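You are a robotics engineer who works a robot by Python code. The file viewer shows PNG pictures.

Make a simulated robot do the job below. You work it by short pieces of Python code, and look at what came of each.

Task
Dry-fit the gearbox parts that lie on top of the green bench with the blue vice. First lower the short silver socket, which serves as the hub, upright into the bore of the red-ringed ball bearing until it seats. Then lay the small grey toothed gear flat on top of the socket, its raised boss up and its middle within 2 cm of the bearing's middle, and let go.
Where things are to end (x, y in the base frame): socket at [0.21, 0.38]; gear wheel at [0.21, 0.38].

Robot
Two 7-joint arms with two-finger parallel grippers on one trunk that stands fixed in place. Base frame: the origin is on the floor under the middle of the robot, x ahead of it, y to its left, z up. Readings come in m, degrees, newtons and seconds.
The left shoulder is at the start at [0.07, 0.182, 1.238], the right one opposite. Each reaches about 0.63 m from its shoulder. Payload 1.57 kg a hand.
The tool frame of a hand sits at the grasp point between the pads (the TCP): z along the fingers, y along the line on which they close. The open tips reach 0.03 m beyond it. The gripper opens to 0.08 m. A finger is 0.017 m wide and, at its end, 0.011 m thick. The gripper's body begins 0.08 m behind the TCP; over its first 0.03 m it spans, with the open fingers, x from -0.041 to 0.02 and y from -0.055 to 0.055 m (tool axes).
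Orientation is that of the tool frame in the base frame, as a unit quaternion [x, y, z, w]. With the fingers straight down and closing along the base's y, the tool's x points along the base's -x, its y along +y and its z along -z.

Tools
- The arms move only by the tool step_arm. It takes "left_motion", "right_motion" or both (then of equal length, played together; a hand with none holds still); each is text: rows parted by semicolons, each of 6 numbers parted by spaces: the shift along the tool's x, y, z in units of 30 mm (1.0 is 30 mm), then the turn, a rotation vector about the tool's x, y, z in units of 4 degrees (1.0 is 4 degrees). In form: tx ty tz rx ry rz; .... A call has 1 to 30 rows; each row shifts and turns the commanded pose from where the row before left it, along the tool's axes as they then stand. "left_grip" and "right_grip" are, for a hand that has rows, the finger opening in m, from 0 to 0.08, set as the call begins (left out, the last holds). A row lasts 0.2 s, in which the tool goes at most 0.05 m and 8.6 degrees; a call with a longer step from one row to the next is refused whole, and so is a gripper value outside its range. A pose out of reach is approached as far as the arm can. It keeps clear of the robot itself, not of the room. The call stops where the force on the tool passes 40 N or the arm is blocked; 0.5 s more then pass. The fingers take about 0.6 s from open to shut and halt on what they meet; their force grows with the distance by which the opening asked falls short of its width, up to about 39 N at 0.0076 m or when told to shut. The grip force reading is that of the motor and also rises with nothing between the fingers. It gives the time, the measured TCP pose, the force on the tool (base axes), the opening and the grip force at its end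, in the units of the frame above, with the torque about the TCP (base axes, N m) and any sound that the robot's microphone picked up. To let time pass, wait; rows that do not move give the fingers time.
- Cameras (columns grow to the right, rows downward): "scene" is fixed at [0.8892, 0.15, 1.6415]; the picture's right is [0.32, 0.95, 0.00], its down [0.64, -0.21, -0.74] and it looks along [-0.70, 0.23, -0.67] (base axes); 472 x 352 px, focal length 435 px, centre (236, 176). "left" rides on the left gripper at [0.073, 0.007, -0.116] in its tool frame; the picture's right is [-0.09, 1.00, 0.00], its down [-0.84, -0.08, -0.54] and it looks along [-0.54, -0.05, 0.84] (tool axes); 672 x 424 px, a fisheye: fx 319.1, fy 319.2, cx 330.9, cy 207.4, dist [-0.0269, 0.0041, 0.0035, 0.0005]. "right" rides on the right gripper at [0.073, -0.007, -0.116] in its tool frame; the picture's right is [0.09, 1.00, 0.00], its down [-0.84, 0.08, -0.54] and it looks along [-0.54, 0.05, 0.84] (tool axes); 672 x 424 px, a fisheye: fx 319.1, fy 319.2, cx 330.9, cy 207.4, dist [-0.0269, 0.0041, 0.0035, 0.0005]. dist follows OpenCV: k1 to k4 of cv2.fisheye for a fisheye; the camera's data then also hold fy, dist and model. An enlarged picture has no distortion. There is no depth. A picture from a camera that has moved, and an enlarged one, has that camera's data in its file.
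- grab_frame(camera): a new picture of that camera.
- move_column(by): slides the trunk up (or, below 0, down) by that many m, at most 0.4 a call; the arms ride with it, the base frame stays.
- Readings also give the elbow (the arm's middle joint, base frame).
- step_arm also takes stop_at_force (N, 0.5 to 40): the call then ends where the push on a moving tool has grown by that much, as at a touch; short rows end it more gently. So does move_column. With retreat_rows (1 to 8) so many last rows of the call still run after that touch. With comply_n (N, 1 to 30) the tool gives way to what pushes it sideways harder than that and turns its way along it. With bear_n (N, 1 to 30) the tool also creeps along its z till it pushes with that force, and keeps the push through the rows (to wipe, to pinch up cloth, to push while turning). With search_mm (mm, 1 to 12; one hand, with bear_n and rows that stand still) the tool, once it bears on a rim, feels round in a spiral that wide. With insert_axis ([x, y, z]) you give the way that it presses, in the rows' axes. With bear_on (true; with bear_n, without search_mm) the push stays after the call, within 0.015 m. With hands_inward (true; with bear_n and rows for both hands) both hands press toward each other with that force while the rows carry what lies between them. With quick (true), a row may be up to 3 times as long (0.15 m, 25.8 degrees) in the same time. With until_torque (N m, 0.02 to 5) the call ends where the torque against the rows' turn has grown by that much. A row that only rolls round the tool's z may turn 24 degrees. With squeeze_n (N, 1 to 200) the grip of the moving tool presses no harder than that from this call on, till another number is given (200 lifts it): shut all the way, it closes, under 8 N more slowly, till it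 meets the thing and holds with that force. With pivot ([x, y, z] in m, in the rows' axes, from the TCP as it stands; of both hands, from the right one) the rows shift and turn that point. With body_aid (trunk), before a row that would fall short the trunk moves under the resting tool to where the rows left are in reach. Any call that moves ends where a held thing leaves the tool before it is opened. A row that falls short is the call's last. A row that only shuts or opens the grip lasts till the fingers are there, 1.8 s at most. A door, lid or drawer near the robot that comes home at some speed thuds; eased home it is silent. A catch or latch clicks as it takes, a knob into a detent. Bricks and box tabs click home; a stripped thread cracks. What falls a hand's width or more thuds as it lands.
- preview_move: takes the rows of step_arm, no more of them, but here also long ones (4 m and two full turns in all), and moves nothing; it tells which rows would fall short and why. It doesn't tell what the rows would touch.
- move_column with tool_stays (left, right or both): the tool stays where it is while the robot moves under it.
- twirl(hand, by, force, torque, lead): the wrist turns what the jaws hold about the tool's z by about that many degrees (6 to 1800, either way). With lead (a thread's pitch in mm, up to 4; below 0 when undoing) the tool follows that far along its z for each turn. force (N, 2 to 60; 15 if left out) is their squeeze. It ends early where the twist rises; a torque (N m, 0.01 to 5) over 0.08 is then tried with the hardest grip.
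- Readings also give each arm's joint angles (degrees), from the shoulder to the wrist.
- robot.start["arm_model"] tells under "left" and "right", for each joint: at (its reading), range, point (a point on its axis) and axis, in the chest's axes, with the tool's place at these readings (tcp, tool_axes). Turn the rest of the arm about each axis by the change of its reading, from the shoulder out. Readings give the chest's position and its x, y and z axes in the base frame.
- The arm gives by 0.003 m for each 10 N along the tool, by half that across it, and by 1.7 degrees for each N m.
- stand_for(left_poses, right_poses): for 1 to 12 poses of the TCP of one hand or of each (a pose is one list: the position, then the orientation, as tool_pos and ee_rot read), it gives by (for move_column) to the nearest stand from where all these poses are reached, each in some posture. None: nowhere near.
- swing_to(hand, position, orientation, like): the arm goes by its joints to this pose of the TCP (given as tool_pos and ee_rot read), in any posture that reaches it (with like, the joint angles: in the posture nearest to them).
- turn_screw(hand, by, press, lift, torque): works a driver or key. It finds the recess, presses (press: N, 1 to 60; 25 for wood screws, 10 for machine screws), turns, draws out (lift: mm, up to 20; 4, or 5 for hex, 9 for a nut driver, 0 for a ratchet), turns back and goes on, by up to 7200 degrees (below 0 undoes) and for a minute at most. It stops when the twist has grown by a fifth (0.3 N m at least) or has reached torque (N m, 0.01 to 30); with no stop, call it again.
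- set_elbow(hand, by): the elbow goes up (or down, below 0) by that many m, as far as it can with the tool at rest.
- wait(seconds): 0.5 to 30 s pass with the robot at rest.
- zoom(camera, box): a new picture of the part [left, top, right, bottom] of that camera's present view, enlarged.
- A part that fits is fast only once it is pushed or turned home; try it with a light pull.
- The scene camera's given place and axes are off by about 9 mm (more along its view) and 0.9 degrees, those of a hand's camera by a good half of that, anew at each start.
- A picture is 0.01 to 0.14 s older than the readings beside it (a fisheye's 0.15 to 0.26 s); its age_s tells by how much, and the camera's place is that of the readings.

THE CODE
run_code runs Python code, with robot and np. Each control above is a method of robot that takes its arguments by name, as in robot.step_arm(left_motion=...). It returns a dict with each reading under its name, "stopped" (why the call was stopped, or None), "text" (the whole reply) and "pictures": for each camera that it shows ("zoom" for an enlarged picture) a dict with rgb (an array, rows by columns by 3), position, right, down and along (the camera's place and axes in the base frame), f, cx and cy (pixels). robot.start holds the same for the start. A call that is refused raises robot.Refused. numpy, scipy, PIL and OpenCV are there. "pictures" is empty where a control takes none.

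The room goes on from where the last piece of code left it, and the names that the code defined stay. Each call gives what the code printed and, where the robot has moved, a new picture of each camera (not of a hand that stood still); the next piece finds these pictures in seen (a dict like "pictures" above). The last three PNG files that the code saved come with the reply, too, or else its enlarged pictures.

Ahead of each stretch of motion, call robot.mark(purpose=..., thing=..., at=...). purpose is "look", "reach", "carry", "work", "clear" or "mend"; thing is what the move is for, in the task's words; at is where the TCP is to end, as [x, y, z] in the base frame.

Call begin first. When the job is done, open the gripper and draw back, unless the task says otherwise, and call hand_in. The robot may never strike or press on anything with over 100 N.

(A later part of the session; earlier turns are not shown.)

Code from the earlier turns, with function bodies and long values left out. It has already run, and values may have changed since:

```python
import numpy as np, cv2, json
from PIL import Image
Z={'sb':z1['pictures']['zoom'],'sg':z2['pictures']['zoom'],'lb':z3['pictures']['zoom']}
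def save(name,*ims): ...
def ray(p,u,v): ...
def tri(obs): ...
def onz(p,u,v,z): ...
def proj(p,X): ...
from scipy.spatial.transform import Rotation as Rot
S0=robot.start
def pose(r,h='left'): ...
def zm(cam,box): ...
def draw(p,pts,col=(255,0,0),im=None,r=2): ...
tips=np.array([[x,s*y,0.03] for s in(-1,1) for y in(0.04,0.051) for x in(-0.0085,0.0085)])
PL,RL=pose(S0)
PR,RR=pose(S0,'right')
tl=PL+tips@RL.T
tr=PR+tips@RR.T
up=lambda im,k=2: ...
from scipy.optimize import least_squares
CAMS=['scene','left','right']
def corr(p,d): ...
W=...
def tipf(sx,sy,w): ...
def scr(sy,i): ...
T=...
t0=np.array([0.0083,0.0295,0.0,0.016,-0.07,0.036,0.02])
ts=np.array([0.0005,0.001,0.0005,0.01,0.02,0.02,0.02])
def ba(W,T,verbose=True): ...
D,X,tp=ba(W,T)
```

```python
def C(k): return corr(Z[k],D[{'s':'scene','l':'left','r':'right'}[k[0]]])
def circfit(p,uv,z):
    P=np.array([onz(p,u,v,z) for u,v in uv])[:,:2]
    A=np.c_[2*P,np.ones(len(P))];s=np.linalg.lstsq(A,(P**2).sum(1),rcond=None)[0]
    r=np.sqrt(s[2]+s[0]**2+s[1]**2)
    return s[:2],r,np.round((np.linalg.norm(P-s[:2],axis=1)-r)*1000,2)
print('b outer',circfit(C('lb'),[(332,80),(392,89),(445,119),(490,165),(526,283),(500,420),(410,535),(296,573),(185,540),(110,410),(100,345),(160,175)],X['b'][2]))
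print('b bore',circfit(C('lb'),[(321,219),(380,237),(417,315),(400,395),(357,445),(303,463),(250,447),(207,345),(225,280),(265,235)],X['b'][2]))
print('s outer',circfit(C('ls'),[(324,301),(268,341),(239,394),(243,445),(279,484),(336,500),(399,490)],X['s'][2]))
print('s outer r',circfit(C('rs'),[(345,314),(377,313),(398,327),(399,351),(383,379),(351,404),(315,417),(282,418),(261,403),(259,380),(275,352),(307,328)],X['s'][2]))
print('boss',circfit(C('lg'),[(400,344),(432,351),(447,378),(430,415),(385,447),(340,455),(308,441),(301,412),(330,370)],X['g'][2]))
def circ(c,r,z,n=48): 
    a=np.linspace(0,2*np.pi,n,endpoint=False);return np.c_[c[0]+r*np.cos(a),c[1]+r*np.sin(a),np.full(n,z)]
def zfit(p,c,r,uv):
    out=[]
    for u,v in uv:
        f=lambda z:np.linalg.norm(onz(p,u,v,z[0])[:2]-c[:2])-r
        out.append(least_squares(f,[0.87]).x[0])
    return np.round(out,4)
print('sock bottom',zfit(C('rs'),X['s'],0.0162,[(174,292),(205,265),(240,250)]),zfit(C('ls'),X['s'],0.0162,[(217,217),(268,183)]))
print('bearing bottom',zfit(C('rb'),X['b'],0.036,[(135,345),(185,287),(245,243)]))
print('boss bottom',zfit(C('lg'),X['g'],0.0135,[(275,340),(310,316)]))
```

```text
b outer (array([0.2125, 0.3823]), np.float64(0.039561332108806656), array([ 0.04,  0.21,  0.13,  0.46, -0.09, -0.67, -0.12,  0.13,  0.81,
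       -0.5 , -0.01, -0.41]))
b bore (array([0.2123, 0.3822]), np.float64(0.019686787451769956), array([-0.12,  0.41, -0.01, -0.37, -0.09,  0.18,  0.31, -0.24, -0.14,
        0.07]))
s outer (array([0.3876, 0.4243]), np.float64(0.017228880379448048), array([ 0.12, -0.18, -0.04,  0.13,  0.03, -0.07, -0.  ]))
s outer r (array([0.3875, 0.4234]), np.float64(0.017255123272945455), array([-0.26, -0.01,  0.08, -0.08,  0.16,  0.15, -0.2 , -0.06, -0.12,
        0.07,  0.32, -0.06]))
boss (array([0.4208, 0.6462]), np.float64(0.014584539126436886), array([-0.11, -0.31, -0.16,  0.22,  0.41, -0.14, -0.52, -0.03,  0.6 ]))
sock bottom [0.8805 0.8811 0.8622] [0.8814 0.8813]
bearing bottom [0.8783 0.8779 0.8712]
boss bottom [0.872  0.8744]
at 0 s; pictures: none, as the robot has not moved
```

```python
print('boss bottom',zfit(C('lg'),X['g'],0.0146,[(275,340),(310,316)]))
def zscan(p,c,r,uv,ztop):
    zs=np.arange(ztop,ztop-0.06,-0.0002);out=[]
    for u,v in uv:
        f=np.array([np.linalg.norm(onz(p,u,v,z)[:2]-c[:2])-r for z in zs])
        out.append([round(float(zs[i]),4) for i in np.where(f[1:]*f[:-1]<0)[0]])
    return out
print('sock',zscan(C('rs'),X['s'],0.0172,[(174,292),(205,265),(240,250)],0.92),zscan(C('sb'),X['s'],0.0172,[(330,316)],0.92))
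print('bear',zscan(C('rb'),X['b'],0.0398,[(135,345),(185,287),(245,243)],0.92),zscan(C('sb'),X['b'],0.0398,[(168,152)],0.92))
print('boss',zscan(C('lg'),X['g'],0.0146,[(275,340),(310,316)],0.92),zscan(C('sg'),X['g'],0.0146,[(235,206)],0.92))
g=X['g']
ims=[]
for k in ('sg','lg'):
    p=C(k);im=np.clip(p['rgb']*2.2,0,255).astype(np.uint8)
    for r,z,col in((0.0146,g[2],(255,0,0)),(0.0146,0.895,(0,255,0)),(0.036,0.895,(0,255,0)),(0.036,0.883,(0,0,255))):
        im=draw(p,circ(g,r,z),col,im,1)
    ims.append(up(im) if k=='sg' else im)
save('a.png',*ims)
```

```text
boss bottom [0.871  0.8733]
sock [[0.8816], [0.882], [0.8822, 0.861]] [[0.8826]]
bear [[0.8828], [0.8832], [0.882]] [[0.8818]]
boss [[0.8964, 0.8712], [0.896, 0.8734]] [[0.8954, 0.864]]
at 0 s; pictures: a.png
```

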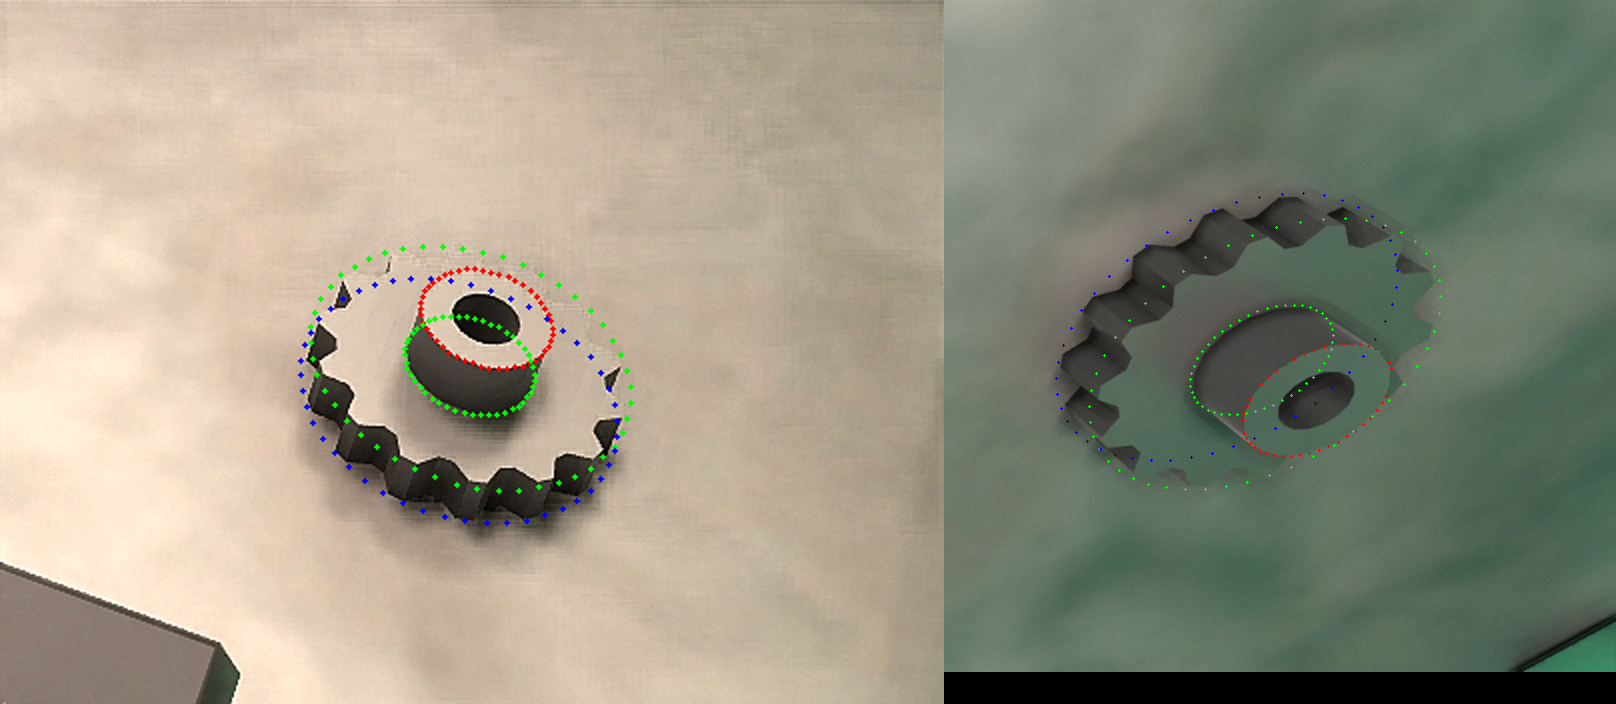

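```python
AM=S0['arm_model']['left']
q0=np.array(AM['at']);PT=np.array(AM['point']);AX=np.array(AM['axis']);AX/=np.linalg.norm(AX,axis=1)[:,None];RG=np.array(AM['range'])
TA=np.array(AM['tool_axes']).T
CH0=np.array(S0['chest position']);CA=np.array(S0['chest axes']).T
def fk(q,dz=0,full=False):
    R=np.eye(3);t=np.zeros(3);pts=[]
    for i in range(7):
        pts.append(R@PT[i]+t)
        Ri=Rot.from_rotvec(AX[i]*np.radians(q[i]-q0[i])).as_matrix()
        t=R@(PT[i]-Ri@PT[i])+t;R=R@Ri
    ch=CH0+[0,0,dz]
    P=ch+CA@(R@np.array(AM['tcp'])+t);Rt=CA@R@TA
    if full: return P,Rt,ch+np.array(pts)@CA.T
    return P,Rt
print(fk(q0,full=True))
for e in (2,10,20,30,40,60,90,120,144):
    q=q0.copy();q[3]=e;p=fk(q,full=True)[2];print(e,np.linalg.norm(p[5]-p[1]))
def ori(head,tilt,flip=False):
    # fingers lean outward along heading by tilt; closing line level
    R=Rot.from_euler('z',head,degrees=True)*Rot.from_euler('y',-tilt,degrees=True)*Rot.from_quat([0,1,0,0])
    if flip: R=R*Rot.from_euler('z',180,degrees=True)
    return R.as_matrix()
def quat(R): return [float(v) for v in Rot.from_matrix(R).as_quat()]
def ps(P,R): return [float(v) for v in P]+quat(R)
gt=np.array([g[0],g[1],0.904])
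for flip in (False,True):
  for tilt in (35,40,45,50,55,60):
    R=ori(53,tilt,flip);P=gt-R[:,2]*0.02
    r=robot.stand_for(left_poses=[ps(P,R)]);print(flip,tilt,r['text'])
for h in (0,30,60):
    print('sock',h,robot.stand_for(left_poses=[ps([.3875,.4235,.9365],ori(h,0))])['text'])
```

```text
(array([0.262 , 0.3355, 1.104 ]), array([[-1.    , -0.0017,  0.0023],
       [-0.0017,  1.    ,  0.002 ],
       [-0.0023,  0.002 , -1.    ]]), array([[0.07  , 0.1296, 1.2374],
       [0.07  , 0.1818, 1.2375],
       [0.0617, 0.2414, 1.2634],
       [0.0647, 0.3827, 1.326 ],
       [0.1329, 0.3805, 1.3281],
       [0.2614, 0.3351, 1.314 ],
       [0.2616, 0.3352, 1.259 ]]))
2 0.42069522963754735
10 0.4222884131485891
20 0.42139137159949874
30 0.4172924063209647
40 0.4100228618798924
60 0.38621834026032936
90 0.3288853681664676
120 0.24924205343471612
144 0.1731622763127634
False 35 by: None
False 40 by: None
False 45 by: None
False 50 by: None
False 55 by: -0.2
False 60 by: -0.2
True 35 by: None
True 40 by: None
True 45 by: None
True 50 by: None
True 55 by: -0.2
True 60 by: -0.2
sock 0 by: -0.1
sock 30 by: -0.1
sock 60 by: -0.1
at 0 s; pictures: scene
```

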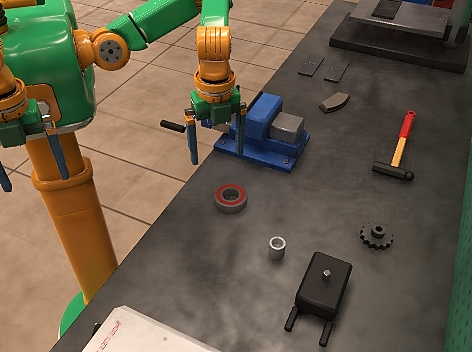

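```python
SC=corr(S0['pictures']['scene'],D['scene']);RC=corr(S0['pictures']['right'],D['right']);LC=corr(S0['pictures']['left'],D['left'])
for uv in [(60,346),(120,268),(213,150),(300,42)]: print('edge',onz(SC,*uv,0.882))
for uv in [(240,235),(400,113),(520,25)]: print('edge r',onz(RC,*uv,0.882))
for uv in [(447,300),(463,150)]: print('back',onz(SC,*uv,0.882))
Z['sw']=zm('scene',[50,280,230,352]);Z['rw']=zm('right',[240,200,460,360]);Z['sc']=zm('scene',[0,0,240,200])
save('a.png',up(Z['sw']['rgb']),Z['rw']['rgb']);save('b.png',up(Z['sc']['rgb'],3))
print(tri([(SC,118,306),(RC,376,223)]))
```

```text
edge [ 0.4463 -0.0189  0.882 ]
edge [0.3157 0.1063 0.882 ]
edge [0.0191 0.3982 0.882 ]
edge [-0.4726  0.8912  0.882 ]
edge r [ 0.5118 -0.1006  0.882 ]
edge r [0.3012 0.1102 0.882 ]
edge r [0.1493 0.2545 0.882 ]
back [0.5989 0.6916 0.882 ]
back [0.2402 1.0337 0.882 ]
(array([0.4344, 0.0936, 0.9336]), [array([-0.1,  0.5,  0. ]), array([ 0.1, -0.5, -0. ])])
at 0 s; pictures: a.png, b.png
```

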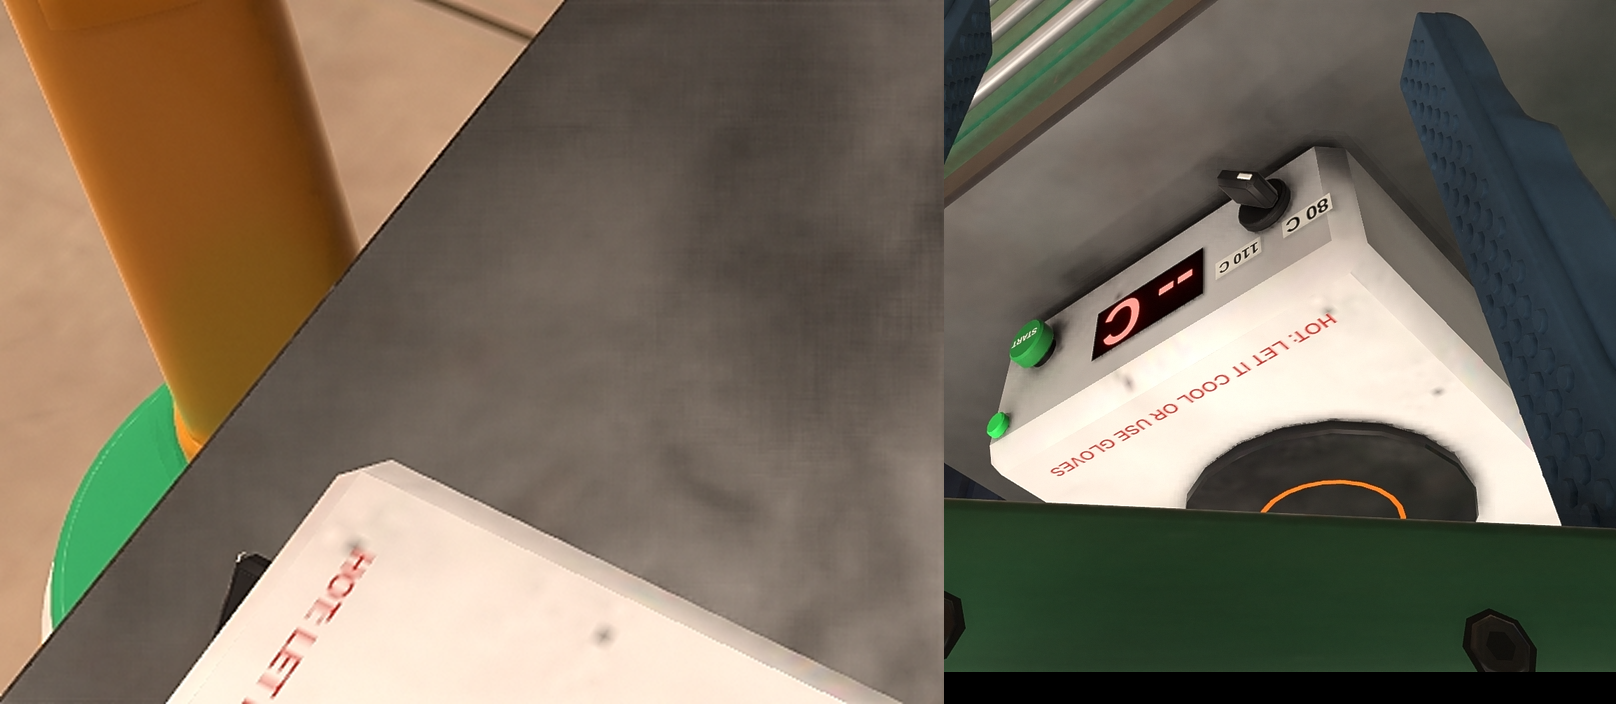

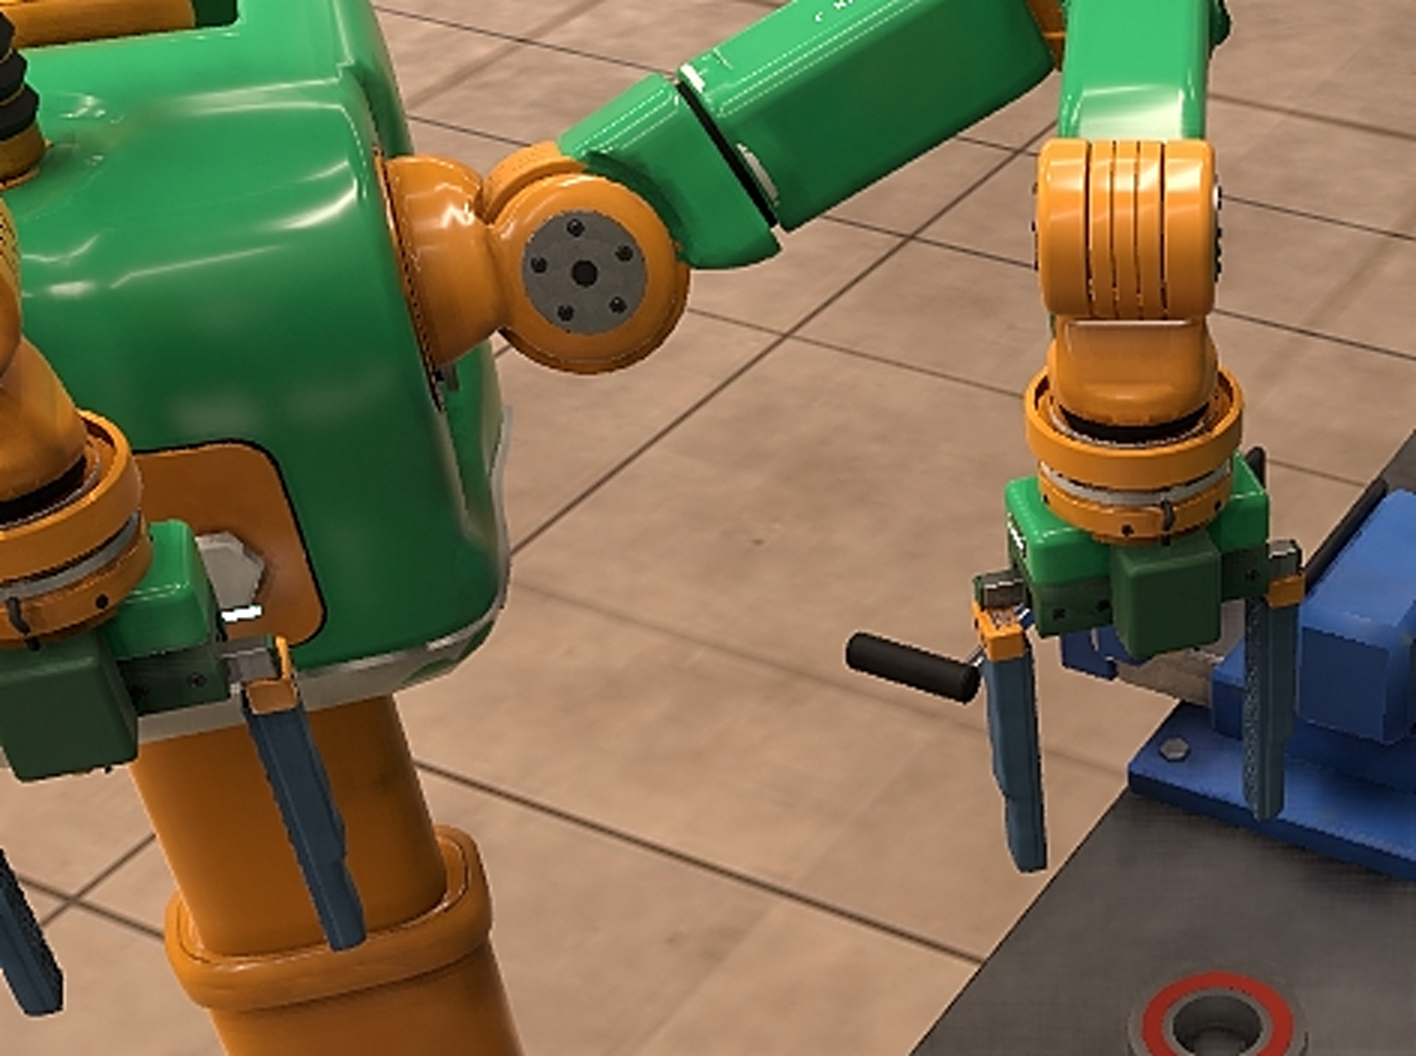

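```python
from scipy.spatial.transform import Slerp
def rows_from(P,R,poses):
    out=[]
    for P2,R2 in poses:
        t=R.T@(np.array(P2)-P)/0.03;w=np.degrees(Rot.from_matrix(R.T@R2).as_rotvec())/4
        out.append(' '.join('%.4f'%v for v in np.r_[t,w]));P,R=np.array(P2),R2
    return '; '.join(out)
def prev(poses,dz=0,start=None):
    P,R=start or (PL,RL)
    return robot.preview_move(left_motion=rows_from(P,R,[(np.array(p)-[0,0,dz],r) for p,r in poses]))
B=np.array([0.2118,0.3824]);SK=np.array([0.3875,0.4235])
def gp(c,ztip,h,t,d=0.022):
    R=ori(h,t);return (np.r_[c[:2],ztip]-R[:,2]*d,R)
for dz in (-0.1,-0.13,-0.16):
  for h in (0,30):
    r=prev([(np.r_[SK,1.0],ori(h,0)),(np.r_[SK,.9365],ori(h,0)),(np.r_[SK,.98],ori(h,0)),(np.r_[B,.98],ori(h,0)),(np.r_[B,.9365],ori(h,0))],dz)
    print(dz,h,r['text'])
print(r.keys())
for dz in (-0.12,-0.16,-0.2):
  for t in (45,48,51,54):
    r=prev([(np.r_[B,.99],ori(30,0)),gp(g,0.94,53,t,0.05),gp(g,0.904,53,t)],dz)
    print(dz,t,r['text'])
```

```text
-0.1 0 every row is in reach
-0.1 30 every row is in reach
-0.13 0 every row is in reach
-0.13 30 every row is in reach
-0.16 0 every row is in reach
-0.16 30 every row is in reach
dict_keys(['stopped', 'text', 'every row is in reach', 'pictures'])
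-0.12 45 every row is in reach
-0.12 48 every row is in reach
-0.12 51 every row is in reach
-0.12 54 every row is in reach
-0.16 45 every row is in reach
-0.16 48 every row is in reach
-0.16 51 every row is in reach
-0.16 54 every row is in reach
-0.2 45 every row is in reach
-0.2 48 every row is in reach
-0.2 51 every row is in reach
-0.2 54 every row is in reach
at 0 s; pictures: scene
```

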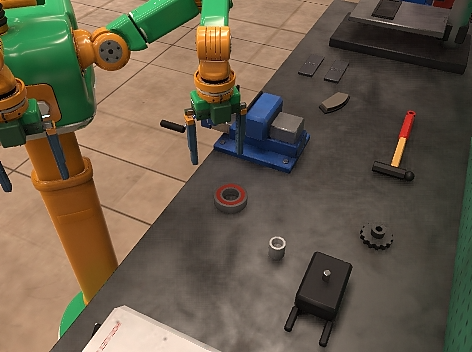

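```python
for t in (38,41,43):
    r=prev([(np.r_[B,.99],ori(30,0)),gp(g,0.94,53,t,0.05),gp(g,0.904,53,t)],-0.16);print(t,r['text'])
t=48
for dz in (-0.15,-0.08,0.0):
  for h in (0,20,53,80,100,120,140):
    r=prev([(np.r_[B,.99],ori(30,0)),gp(g,0.98,53,t,0.08) if dz>-0.1 else gp(g,0.95,53,t),gp(B,0.98,h,t),gp(B,0.94,h,t),gp(B,0.98,h,t,0.05)],dz)
    print(dz,h,r['text'][:330].replace('\n',' | '))
```

```text
38 left hand would fall short: row 2, 3 (row 2: joint 1 at its end (1 is at the shoulder); short by 0.005 m and 1.0 degrees; no clear posture reaches the last pose from here; it does with the tool turned by [24.0, -18.0, 0.0] degrees about the base axes; with body_aid the robot looks for a place from which the rows are in reach)
41 left hand would fall short: row 3 (row 3: joint 1 at its end (1 is at the shoulder); short by 0.02 m and 0.0 degrees; no clear posture reaches the last pose from here; it does with the tool turned by [24.0, -18.0, 0.0] degrees about the base axes; with body_aid the robot looks for a place from which the rows are in reach)
43 every row is in reach
-0.15 0 left hand would fall short: row 4, 5 (row 4: joint 2, 6 at its end (1 is at the shoulder); short by 0.026 m and 0.0 degrees; another posture of the arm reaches the last pose; with body_aid the robot looks for a place from which the rows are in reach)
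-0.15 20 left hand would fall short: row 3, 4, 5 (row 3: joint 2, 4 at its end (1 is at the shoulder); short by 0.054 m and 5.0 degrees; the last pose is in reach with the trunk moved by -0.05 m; with body_aid the robot looks for a place from which the rows are in reach)
-0.15 53 left hand would fall short: row 3, 4, 5 (row 3: joint 4 at its end (1 is at the shoulder); short by 0.1 m and 0.0 degrees; the last pose is in reach with the trunk moved by -0.1 m; with body_aid the robot looks for a place from which the rows are in reach)
-0.15 80 left hand would fall short: row 3, 4, 5 (row 3: joint 4 at its end (1 is at the shoulder); short by 0.077 m and 6.0 degrees; the last pose is in reach with the trunk moved by -0.1 m; with body_aid the robot looks for a place from which the rows are in reach)
-0.15 100 every row is in reach
-0.15 120 every row is in reach
-0.15 140 every row is in reach
-0.08 0 every row is in reach
-0.08 20 left hand would fall short: row 3, 4, 5 (row 3: joint 4 at its end (1 is at the shoulder); short by 0.063 m and 6.0 degrees; the last pose is in reach with the trunk moved by -0.15 m; with body_aid the robot looks for a place from which the rows are in reach)
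-0.08 53 left hand would fall short: row 3, 4, 5 (row 3: joint 4 at its end (1 is at the shoulder); short by 0.105 m and 0.0 degrees; the last pose is in reach with the trunk moved by -0.2 m; with body_aid the robot looks for a place from which the rows are in reach)
-0.08 80 left hand would fall short: row 3, 4, 5 (row 3: joint 4 at its end (1 is at the shoulder); short by 0.086 m and 7.0 degrees; the last pose is in reach with the trunk moved by -0.15 m; with body_aid the robot looks for a place from which the rows are in reach)
-0.08 100 left hand would fall short: row 5 (row 5: joint 4, 6, 7 at its end (1 is at the shoulder); short by 0.052 m and 0.0 degrees; another posture of the arm reaches the last pose; with body_aid the robot looks for a place from which the rows are in reach)
-0.08 120 left hand would fall short: row 4 (row 4: joint 2, 7 at its end (1 is at the shoulder); short by 0.021 m and 0.0 degrees; another posture of the arm reaches the last pose; with body_aid the robot looks for a place from which the rows are in reach)
-0.08 140 every row is in reach
0.0 0 every row is in reach
0.0 20 left hand would fall short: row 5 (row 5: joint 4 at its end (1 is at the shoulder); short by 0.02 m and 0.0 degrees; the last pose is in reach with the trunk moved by 0.05 m; with body_aid the robot looks for a place from which the rows are in reach)
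0.0 53 left hand would fall short: row 3, 4, 5 (row 3: joint 4 at its end (1 is at the shoulder); short by 0.079 m and 0.0 degrees; the last pose is in reach with the trunk moved by -0.25 m; with body_aid the robot looks for a place from which the rows are in reach)
0.0 80 left hand would fall short: row 3, 5 (row 3: joint 4 at its end (1 is at the shoulder); short by 0.052 m and 4.0 degrees; the last pose is in reach with the trunk moved by -0.25 m; with body_aid the robot looks for a place from which the rows are in reach)
0.0 100 left hand would fall short: row 5 (row 5: joint 6, 7 at its end (1 is at the shoulder); short by 0.042 m and 0.0 degrees; another posture of the arm reaches the last pose; with body_aid the robot looks for a place from which the rows are in reach)
0.0 120 left hand would fall short: row 3, 4, 5 (row 3: joint 6, 7 at its end (1 is at the shoulder); short by 0.009 m and 2.0 degrees; another posture of the arm reaches the last pose; with body_aid the robot looks for a place from which the rows are in reach)
0.0 140 left hand would fall short: row 4, 5 (row 4: joint 2, 7 at its end (1 is at the shoulder); short by 0.03 m and 1.0 degrees; another posture of the arm reaches the last pose; with body_aid the robot looks for a place from which the rows are in reach)
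at 0 s; pictures: scene
```

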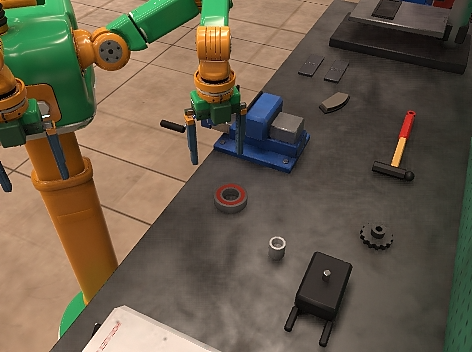

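```python
def ik(P,R,dz,qs,wq=1e-4):
    def f(q):
        p,r=fk(q,dz);return np.r_[(p-P)*100,Rot.from_matrix(r@R.T).as_rotvec()*20,wq*(q-qs)]
    s=least_squares(f,np.clip(qs,RG[:,0]+.1,RG[:,1]-.1),bounds=(RG[:,0],RG[:,1]))
    return s.x,np.linalg.norm(s.fun[:6])
def interp(a,b,n):
    sl=Slerp([0,1],Rot.from_matrix([a[1],b[1]]))
    return [(a[0]+(b[0]-a[0])*k/n,sl(k/n).as_matrix()) for k in range(1,n+1)]
dz=-0.15
for hp in (110,125,140):
    way=[(PL+[0,0,dz],RL),(np.r_[SK,.9365],ori(20,0)),(np.r_[B,.9365],ori(20,0)),(np.r_[B,1.0],ori(20,0)),gp(g,0.94,53,48,0.05),gp(g,0.904,53,48),gp(g,0.95,53,48,0.05),gp(B,0.98,hp,48),gp(B,0.94,hp,48),gp(B,0.98,hp,48,0.06)]
    q=q0.copy()
    for a,b in zip(way[:-1],way[1:]):
        for P,R in interp(a,b,8): q,e=ik(P,R,dz,q,1e-3)
        print(hp,np.round(q),round(e,3),'elbow',np.round(fk(q,dz,True)[2][3],3),'wrist',np.round(fk(q,dz,True)[2][5],3))
```

```text
110 [-53. 131.  22.  47. 134. -81.   0.] 0.0 elbow [0.203 0.34  1.161] wrist [0.387 0.424 1.147]
110 [ 28. 132. -43. 119. 120. -67.  18.] 0.0 elbow [0.022 0.355 1.214] wrist [0.212 0.382 1.147]
110 [ 29. 137. -33. 111. 129. -81.  13.] 0.0 elbow [0.014 0.341 1.228] wrist [0.212 0.382 1.21 ]
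110 [-34. 119.  -5.  58. 103. -30.  43.] 0.0 elbow [0.147 0.374 1.161] wrist [0.304 0.492 1.114]
110 [-65. 118.  15.  39. 117. -24.  31.] 0.0 elbow [0.177 0.372 1.113] wrist [0.317 0.508 1.059]
110 [-32. 119.  -5.  57. 104. -32.  41.] 0.0 elbow [0.145 0.373 1.165] wrist [0.304 0.492 1.124]
110 [-13. 147.   5. 133. 107. -90. 156.] 0.0 elbow [0.133 0.299 1.262] wrist [0.271 0.22  1.135]
110 [-23. 146.   5. 134. 101. -84. 165.] 0.0 elbow [0.163 0.301 1.247] wrist [0.271 0.22  1.095]
110 [-14. 147.  17. 129. 114. -99. 156.] 0.0 elbow [0.137 0.295 1.263] wrist [0.28  0.194 1.161]
125 [-53. 131.  22.  47. 134. -81.   0.] 0.0 elbow [0.203 0.34  1.161] wrist [0.387 0.424 1.147]
125 [ 28. 132. -43. 119. 120. -67.  18.] 0.0 elbow [0.022 0.355 1.214] wrist [0.212 0.382 1.147]
125 [ 29. 137. -33. 111. 129. -81.  13.] 0.0 elbow [0.014 0.341 1.228] wrist [0.212 0.382 1.21 ]
125 [-34. 119.  -5.  58. 103. -30.  43.] 0.0 elbow [0.147 0.374 1.161] wrist [0.304 0.492 1.114]
125 [-65. 118.  15.  39. 117. -24.  31.] 0.0 elbow [0.177 0.372 1.113] wrist [0.317 0.508 1.059]
125 [-32. 119.  -5.  57. 104. -32.  41.] 0.0 elbow [0.145 0.373 1.165] wrist [0.304 0.492 1.124]
125 [-20. 147.   6. 119. 114. -94. 158.] 0.0 elbow [0.155 0.299 1.252] wrist [0.311 0.241 1.135]
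125 [-29. 146.   5. 120. 110. -88. 165.] 0.0 elbow [0.178 0.302 1.236] wrist [0.311 0.241 1.095]
125 [ -23.  147.   16.  113.  118. -103.  158.] 0.0 elbow [0.162 0.295 1.251] wrist [0.327 0.218 1.161]
140 [-53. 131.  22.  47. 134. -81.   0.] 0.0 elbow [0.203 0.34  1.161] wrist [0.387 0.424 1.147]
140 [ 28. 132. -43. 119. 120. -67.  18.] 0.0 elbow [0.022 0.355 1.214] wrist [0.212 0.382 1.147]
140 [ 29. 137. -33. 111. 129. -81.  13.] 0.0 elbow [0.014 0.341 1.228] wrist [0.212 0.382 1.21 ]
140 [-34. 119.  -5.  58. 103. -30.  43.] 0.0 elbow [0.147 0.374 1.161] wrist [0.304 0.492 1.114]
140 [-65. 118.  15.  39. 117. -24.  31.] 0.0 elbow [0.177 0.372 1.113] wrist [0.317 0.508 1.059]
140 [-32. 119.  -5.  57. 104. -32.  41.] 0.0 elbow [0.145 0.373 1.165] wrist [0.304 0.492 1.124]
140 [-27. 147.   4. 105. 121. -98. 159.] 0.0 elbow [0.173 0.299 1.241] wrist [0.344 0.272 1.135]
140 [-34. 146.   4. 106. 119. -91. 164.] 0.0 elbow [0.191 0.303 1.225] wrist [0.344 0.272 1.095]
140 [ -30.  147.   14.   97.  122. -108.  159.] 0.0 elbow [0.183 0.296 1.237] wrist [0.365 0.253 1.161]
at 0 s; pictures: none, as the robot has not moved
```

```python
def ikm(P,R,dz,qs):
    mid=RG.mean(1);half=(RG[:,1]-RG[:,0])/2
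    def f(q):
        p,r=fk(q,dz);m=half-np.abs(q-mid)
        return np.r_[(p-P)*1000,Rot.from_matrix(r@R.T).as_rotvec()*200,0.3*np.exp(-m/15)]
    s=least_squares(f,np.clip(qs,RG[:,0]+.1,RG[:,1]-.1),bounds=(RG[:,0],RG[:,1]))
    return s.x,np.linalg.norm(s.fun[:6]),(half-np.abs(s.x-mid)).min()
for dz in (-0.15,-0.1,-0.05,0,0.04):
    for h in (-20,-10,0,10,20,120,135):
        o=[]
        for z,d in((0.94,0.022),(0.975,0.022)):
            q,e,m=ikm(*gp(B,z,h,47,d),dz,np.array([0,100,-50,120,90,-40,0.]) if h<60 else np.array([-29,140,5,120,110,-88,160.]))
            o.append((np.round(q).tolist(),round(e,1),round(m),np.round(fk(q,dz,True)[2][3],2).tolist()))
        print(dz,h,*o)
```

```text
-0.15 -20 ([129.0, 147.0, -85.0, 117.0, 108.0, -96.0, -43.0], np.float64(0.0), 0, [-0.06, 0.32, 0.98]) ([125.0, 141.0, -77.0, 115.0, 113.0, -98.0, -38.0], np.float64(0.0), 6, [-0.06, 0.34, 1.0])
-0.15 -10 ([153.0, 147.0, -83.0, 124.0, 95.0, -115.0, -28.0], np.float64(6.2), 0, [-0.01, 0.32, 0.94]) ([134.0, 144.0, -75.0, 124.0, 106.0, -102.0, -25.0], np.float64(0.0), 3, [-0.05, 0.33, 0.98])
-0.15 0 ([154.0, 147.0, -82.0, 132.0, 92.0, -115.0, -15.0], np.float64(15.3), 0, [-0.01, 0.32, 0.94]) ([140.0, 147.0, -74.0, 133.0, 101.0, -104.0, -12.0], np.float64(0.0), 0, [-0.05, 0.32, 0.96])
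-0.15 10 ([154.0, 147.0, -82.0, 141.0, 88.0, -115.0, -2.0], np.float64(20.5), 0, [-0.01, 0.32, 0.94]) ([147.0, 147.0, -74.0, 142.0, 95.0, -110.0, 0.0], np.float64(0.0), 0, [-0.03, 0.32, 0.95])
-0.15 20 ([153.0, 147.0, -82.0, 144.0, 83.0, -115.0, 7.0], np.float64(26.3), 0, [-0.01, 0.32, 0.94]) ([145.0, 145.0, -73.0, 144.0, 92.0, -109.0, 10.0], np.float64(15.4), 0, [-0.03, 0.32, 0.96])
-0.15 120 ([-28.0, 135.0, 12.0, 125.0, 102.0, -97.0, 167.0], np.float64(0.0), 5, [0.16, 0.33, 1.22]) ([-20.0, 137.0, 13.0, 124.0, 107.0, -102.0, 161.0], np.float64(0.0), 10, [0.15, 0.33, 1.23])
-0.15 135 ([-33.0, 138.0, 11.0, 111.0, 111.0, -97.0, 167.0], np.float64(0.0), 5, [0.18, 0.32, 1.21]) ([-26.0, 139.0, 11.0, 110.0, 114.0, -103.0, 163.0], np.float64(0.0), 8, [0.16, 0.32, 1.23])
-0.1 -20 ([73.0, 145.0, -101.0, 116.0, 147.0, -46.0, -84.0], np.float64(0.0), 2, [-0.09, 0.32, 1.18]) ([58.0, 147.0, -93.0, 116.0, 164.0, -47.0, -93.0], np.float64(2.6), 0, [-0.08, 0.32, 1.23])
-0.1 -10 ([60.0, 147.0, -103.0, 123.0, 164.0, -30.0, -93.0], np.float64(5.0), 0, [-0.08, 0.32, 1.22]) ([57.0, 147.0, -94.0, 119.0, 164.0, -39.0, -86.0], np.float64(20.0), 0, [-0.07, 0.32, 1.23])
-0.1 0 ([-27.0, 139.0, -92.0, 134.0, 87.0, 76.0, 6.0], np.float64(0.0), 8, [0.14, 0.34, 1.27]) ([55.0, 147.0, -94.0, 126.0, 164.0, -26.0, -79.0], np.float64(34.9), 0, [-0.07, 0.32, 1.24])
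-0.1 10 ([-27.0, 141.0, -92.0, 143.0, 97.0, 75.0, 3.0], np.float64(0.0), 1, [0.14, 0.34, 1.28]) ([154.0, 147.0, -85.0, 140.0, 85.0, -115.0, -2.0], np.float64(30.4), 0, [-0.01, 0.32, 0.98])
-0.1 20 ([33.0, 147.0, -106.0, 144.0, -79.0, -24.0, 172.0], np.float64(17.3), 0, [-0.03, 0.32, 1.28]) ([153.0, 147.0, -86.0, 144.0, 80.0, -115.0, 7.0], np.float64(34.3), 0, [-0.01, 0.32, 0.99])
-0.1 120 ([-39.0, 147.0, 5.0, 124.0, 102.0, -77.0, 172.0], np.float64(0.1), 0, [0.2, 0.3, 1.27]) ([-32.0, 135.0, 13.0, 125.0, 101.0, -94.0, 169.0], np.float64(0.0), 3, [0.17, 0.33, 1.26])
-0.1 135 ([-44.0, 140.0, 10.0, 110.0, 108.0, -87.0, 172.0], np.float64(0.0), 0, [0.2, 0.32, 1.24]) ([-36.0, 138.0, 11.0, 111.0, 110.0, -94.0, 169.0], np.float64(0.0), 3, [0.18, 0.32, 1.26])
-0.05 -20 ([79.0, 140.0, -115.0, 111.0, 147.0, -40.0, -92.0], np.float64(0.0), 7, [-0.08, 0.34, 1.21]) ([74.0, 144.0, -105.0, 115.0, 147.0, -44.0, -87.0], np.float64(0.0), 3, [-0.09, 0.33, 1.23])
-0.05 -10 ([-12.0, 125.0, -92.0, 120.0, 78.0, 61.0, 2.0], np.float64(0.0), 22, [0.09, 0.37, 1.29]) ([-19.0, 134.0, -92.0, 124.0, 77.0, 69.0, 7.0], np.float64(0.0), 13, [0.11, 0.36, 1.31])
-0.05 0 ([-13.0, 126.0, -92.0, 129.0, 91.0, 62.0, -4.0], np.float64(0.0), 15, [0.09, 0.37, 1.29]) ([-22.0, 135.0, -92.0, 133.0, 88.0, 70.0, 3.0], np.float64(0.0), 11, [0.12, 0.35, 1.32])
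-0.05 10 ([-12.0, 126.0, -92.0, 137.0, 104.0, 63.0, -10.0], np.float64(0.0), 7, [0.09, 0.37, 1.29]) ([-21.0, 136.0, -91.0, 142.0, 99.0, 70.0, -1.0], np.float64(0.0), 2, [0.12, 0.35, 1.32])
-0.05 20 ([69.0, 146.0, -125.0, 144.0, -18.0, -17.0, 93.0], np.float64(2.9), 0, [-0.09, 0.32, 1.24]) ([47.0, 147.0, -112.0, 144.0, -64.0, -16.0, 151.0], np.float64(13.9), 0, [-0.06, 0.32, 1.3])
-0.05 120 ([-52.0, 147.0, 5.0, 117.0, 100.0, -71.0, 172.0], np.float64(12.3), 0, [0.23, 0.3, 1.28]) ([-43.0, 147.0, 4.0, 122.0, 101.0, -75.0, 172.0], np.float64(4.2), 0, [0.21, 0.3, 1.31])
-0.05 135 ([-56.0, 147.0, 6.0, 105.0, 111.0, -73.0, 172.0], np.float64(2.9), 0, [0.23, 0.3, 1.27]) ([-47.0, 143.0, 8.0, 110.0, 110.0, -82.0, 172.0], np.float64(0.0), 0, [0.21, 0.31, 1.29])
0 -20 ([-5.0, 111.0, -91.0, 104.0, 67.0, 56.0, 5.0], np.float64(0.0), 36, [0.07, 0.39, 1.29]) ([82.0, 139.0, -119.0, 110.0, 146.0, -39.0, -94.0], np.float64(0.0), 8, [-0.08, 0.34, 1.25])
0 -10 ([-7.0, 112.0, -92.0, 113.0, 81.0, 56.0, -3.0], np.float64(0.0), 31, [0.08, 0.39, 1.3]) ([-10.0, 121.0, -92.0, 118.0, 79.0, 59.0, 1.0], np.float64(0.0), 26, [0.09, 0.38, 1.33])
0 0 ([-8.0, 112.0, -92.0, 121.0, 95.0, 57.0, -11.0], np.float64(0.0), 23, [0.08, 0.39, 1.3]) ([-11.0, 122.0, -92.0, 127.0, 92.0, 60.0, -6.0], np.float64(0.0), 17, [0.09, 0.38, 1.33])
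0 10 ([-7.0, 111.0, -93.0, 129.0, 109.0, 60.0, -19.0], np.float64(0.0), 15, [0.08, 0.39, 1.29]) ([-10.0, 121.0, -92.0, 135.0, 105.0, 62.0, -14.0], np.float64(0.0), 9, [0.09, 0.38, 1.33])
0 20 ([-4.0, 109.0, -93.0, 136.0, 122.0, 65.0, -26.0], np.float64(0.0), 8, [0.07, 0.4, 1.29]) ([27.0, 124.0, -113.0, 143.0, -58.0, -47.0, 147.0], np.float64(0.0), 1, [0.01, 0.37, 1.33])
0 120 ([-66.0, 147.0, 8.0, 107.0, 98.0, -67.0, 172.0], np.float64(20.2), 0, [0.25, 0.3, 1.29]) ([-57.0, 147.0, 6.0, 114.0, 99.0, -70.0, 172.0], np.float64(15.1), 0, [0.24, 0.3, 1.32])
0 135 ([-66.0, 147.0, 6.0, 100.0, 110.0, -67.0, 172.0], np.float64(11.7), 0, [0.25, 0.3, 1.29]) ([-60.0, 147.0, 6.0, 103.0, 111.0, -72.0, 172.0], np.float64(4.9), 0, [0.24, 0.3, 1.31])
0.04 -20 ([-6.0, 101.0, -90.0, 96.0, 68.0, 54.0, 3.0], np.float64(0.0), 46, [0.07, 0.4, 1.3]) ([-5.0, 110.0, -91.0, 103.0, 67.0, 55.0, 5.0], np.float64(0.0), 37, [0.07, 0.4, 1.33])
0.04 -10 ([-7.0, 101.0, -91.0, 105.0, 83.0, 54.0, -5.0], np.float64(0.0), 39, [0.07, 0.4, 1.3]) ([-7.0, 111.0, -92.0, 112.0, 81.0, 56.0, -3.0], np.float64(0.0), 32, [0.08, 0.39, 1.33])
0.04 0 ([-7.0, 101.0, -91.0, 113.0, 97.0, 56.0, -14.0], np.float64(0.0), 31, [0.07, 0.4, 1.3]) ([-8.0, 111.0, -92.0, 120.0, 95.0, 57.0, -12.0], np.float64(0.0), 24, [0.08, 0.39, 1.33])
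0.04 10 ([-7.0, 100.0, -91.0, 120.0, 111.0, 60.0, -21.0], np.float64(0.0), 24, [0.07, 0.4, 1.29]) ([-6.0, 110.0, -93.0, 128.0, 109.0, 60.0, -19.0], np.float64(0.0), 16, [0.07, 0.4, 1.33])
0.04 20 ([-4.0, 98.0, -91.0, 126.0, 124.0, 65.0, -28.0], np.float64(0.0), 18, [0.07, 0.4, 1.29]) ([-4.0, 107.0, -93.0, 135.0, 123.0, 65.0, -26.0], np.float64(0.0), 9, [0.07, 0.4, 1.32])
0.04 120 ([-66.0, 147.0, 3.0, 108.0, 97.0, -56.0, 172.0], np.float64(38.6), 0, [0.25, 0.3, 1.33]) ([-66.0, 147.0, 8.0, 107.0, 98.0, -65.0, 172.0], np.float64(21.4), 0, [0.25, 0.3, 1.33])
0.04 135 ([-66.0, 147.0, 1.0, 102.0, 109.0, -56.0, 172.0], np.float64(37.1), 0, [0.25, 0.3, 1.33]) ([-66.0, 147.0, 6.0, 100.0, 110.0, -65.0, 172.0], np.float64(14.4), 0, [0.25, 0.3, 1.33])
at 0 s; pictures: none, as the robot has not moved
```

```python
V=np.array([onz(C('rs'),u,v,X['s'][2])[:2] for u,v in [(345,314),(377,313),(398,327),(399,351),(383,379),(351,404),(315,417),(282,418),(261,403),(259,380),(275,352),(307,328)]])
an=np.arctan2(*(V-V.mean(0)).T[::-1]);va=np.degrees(np.angle(np.exp(12j*an).mean()))/12
print('vertex angle',va)
HS=min([va+15+30*k for k in range(-2,3)],key=lambda a:abs(a-22));print('heading',HS)
def path(way,vmax=0.034,wmax=6.5,smooth=0.0,nmin=2):
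    # way: list of poses from the present one; eased, with rounded corners
    dense=[way[0]]
    for a,b in zip(way[:-1],way[1:]):
        L=max(np.linalg.norm(b[0]-a[0])/vmax,np.degrees(Rot.from_matrix(a[1].T@b[1]).magnitude())/wmax)
        dense+=interp(a,b,max(1,int(np.ceil(L*20))))
    P=np.array([d[0] for d in dense]);Q=Rot.from_matrix([d[1] for d in dense]).as_quat()
    for i in range(1,len(Q)):
        if Q[i]@Q[i-1]<0:Q[i]*=-1
    if smooth>0:
        k=int(smooth*20);A=np.c_[P,Q];k=min(k,len(A)-1)
        A2=np.r_[2*A[0]-A[k:0:-1],A,2*A[-1]-A[-2:-k-2:-1]]
        w=np.hanning(2*k+1);w/=w.sum()
        A=np.stack([np.convolve(A2[:,j],w,'valid') for j in range(7)],1);P,Q=A[:,:3],A[:,3:]
    L=(len(P)-1)/20;n=max(nmin,int(np.ceil(L+1.5)))
    v=np.minimum(1,np.minimum(np.arange(1,n+1)/2.5,np.arange(n,0,-1)/2.5));s=np.cumsum(v)/v.sum()*(len(P)-1)
    out=[]
    for x in s:
        i=min(int(x),len(P)-2);f=x-i
        out.append((P[i]*(1-f)+P[i+1]*f,Rot.from_quat(Q[i]*(1-f)+Q[i+1]*f).as_matrix()))
    return out
last=S0
def show(r):
    global last
    last=r;print(r['text'])
def cur(): return pose(last)
def go(way,vmax=0.034,wmax=6.5,smooth=0,extra=0,nmin=2,**kw):
    st=cur();pts=path([st]+[(np.array(p,float),R) for p,R in way],vmax,wmax,smooth,nmin)
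    rows=rows_from(*st,pts)+'; 0 0 0 0 0 0'*extra
    r=robot.step_arm(left_motion=rows,**kw);show(r)
    P,R=cur();print('rows',len(pts),'err mm',np.round((P-way[-1][0])*1000,1),'deg',np.round(np.degrees(Rot.from_matrix(R@way[-1][1].T).as_rotvec()),2))
    return r
print(prev([(np.r_[SK,1.105],ori(HS,0))])['text'])
robot.mark(purpose='reach',thing='short silver socket',at=[0.3875,0.4235,0.9365])
r1=go([(np.r_[SK,1.105],ori(HS,0))],left_grip=0.06)
```

```text
vertex angle -9.730686480386543
heading 35.269313519613455
every row is in reach
t: 2.7
left_tool_pos: [0.3846, 0.4243, 1.1064]
left_ee_rot: [-0.304, 0.953, 0.002, 0.001]
left_wrist_force: [-0.1, -0.2, 0.2]
left_torque: [0.02, 0.0, 0.0]
left_gripper_width: 0.0599
left_grasp_force: 0.0
left_joint angles: [-47.8, 131.0, 21.3, 49.4, 131.5, -84.1, 17.3]
left_elbow: [0.1921, 0.3427, 1.3222]
right_tool_pos: [0.2771, 0.016, 1.1491]
right_ee_rot: [0.001, 1.0, 0.0, -0.001]
right_wrist_force: [-0.1, -0.4, 0.4]
right_torque: [0.0, -0.04, 0.0]
right_gripper_width: 0.0801
right_grasp_force: 0.0
right_joint angles: [117.0, 7.6, -86.0, 98.6, -62.4, 92.9, -87.3]
right_elbow: [0.268, -0.1882, 1.3406]
left joints allow a turn about the tool's z of: [190.0, -160.0]
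trunk travel left (down, up): [-0.875, 0.065]
chest position: [0.0024, 0.0027, 1.2381]
chest axes: [[1.0, 0.0, -0.0023], [0.0, 1.0, -0.002], [0.0023, 0.002, 1.0]]
rows 7 err mm [-2.9  0.8  1.4] deg [ 0.25 -0.04  0.12]
at 3 s; pictures: scene, left
```

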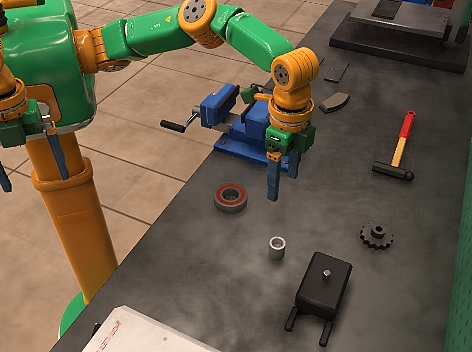

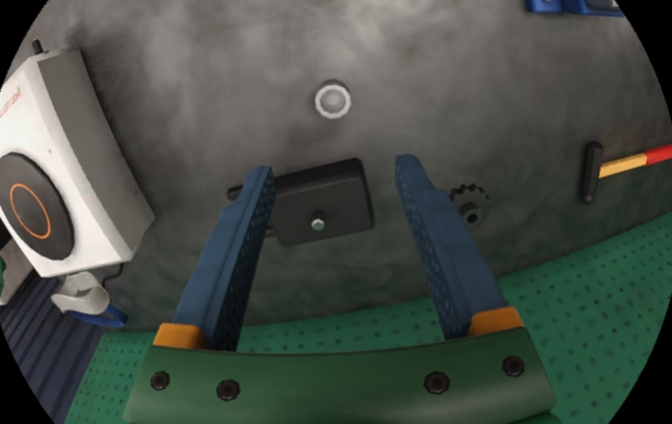

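```python
P1,R1=cur()
Z['ls1']=zm('left',[303,70,363,130]);Z['lg1']=zm('left',[438,175,498,235]);Z['lk1']=zm('left',[288,195,348,255])
Z['sh1']=zm('scene',[220,70,340,210])
def cl(k): return corr(Z[k],D['left'])
save('a.png',draw(cl('ls1'),circ(X['s'],0.0172,X['s'][2]),r=1),draw(cl('lg1'),circ(g,0.0146,g[2]),r=1),draw(cl('lk1'),X['k'],r=1))
save('b.png',up(draw(C('sh1'),P1+np.array([tipf(a,b,.06)(tp) for a in(1,-1) for b in (1,-1)]+[[.073,.007,-.116]])@R1.T,r=1),3))
```

```text
at 3 s; pictures: b.png
```

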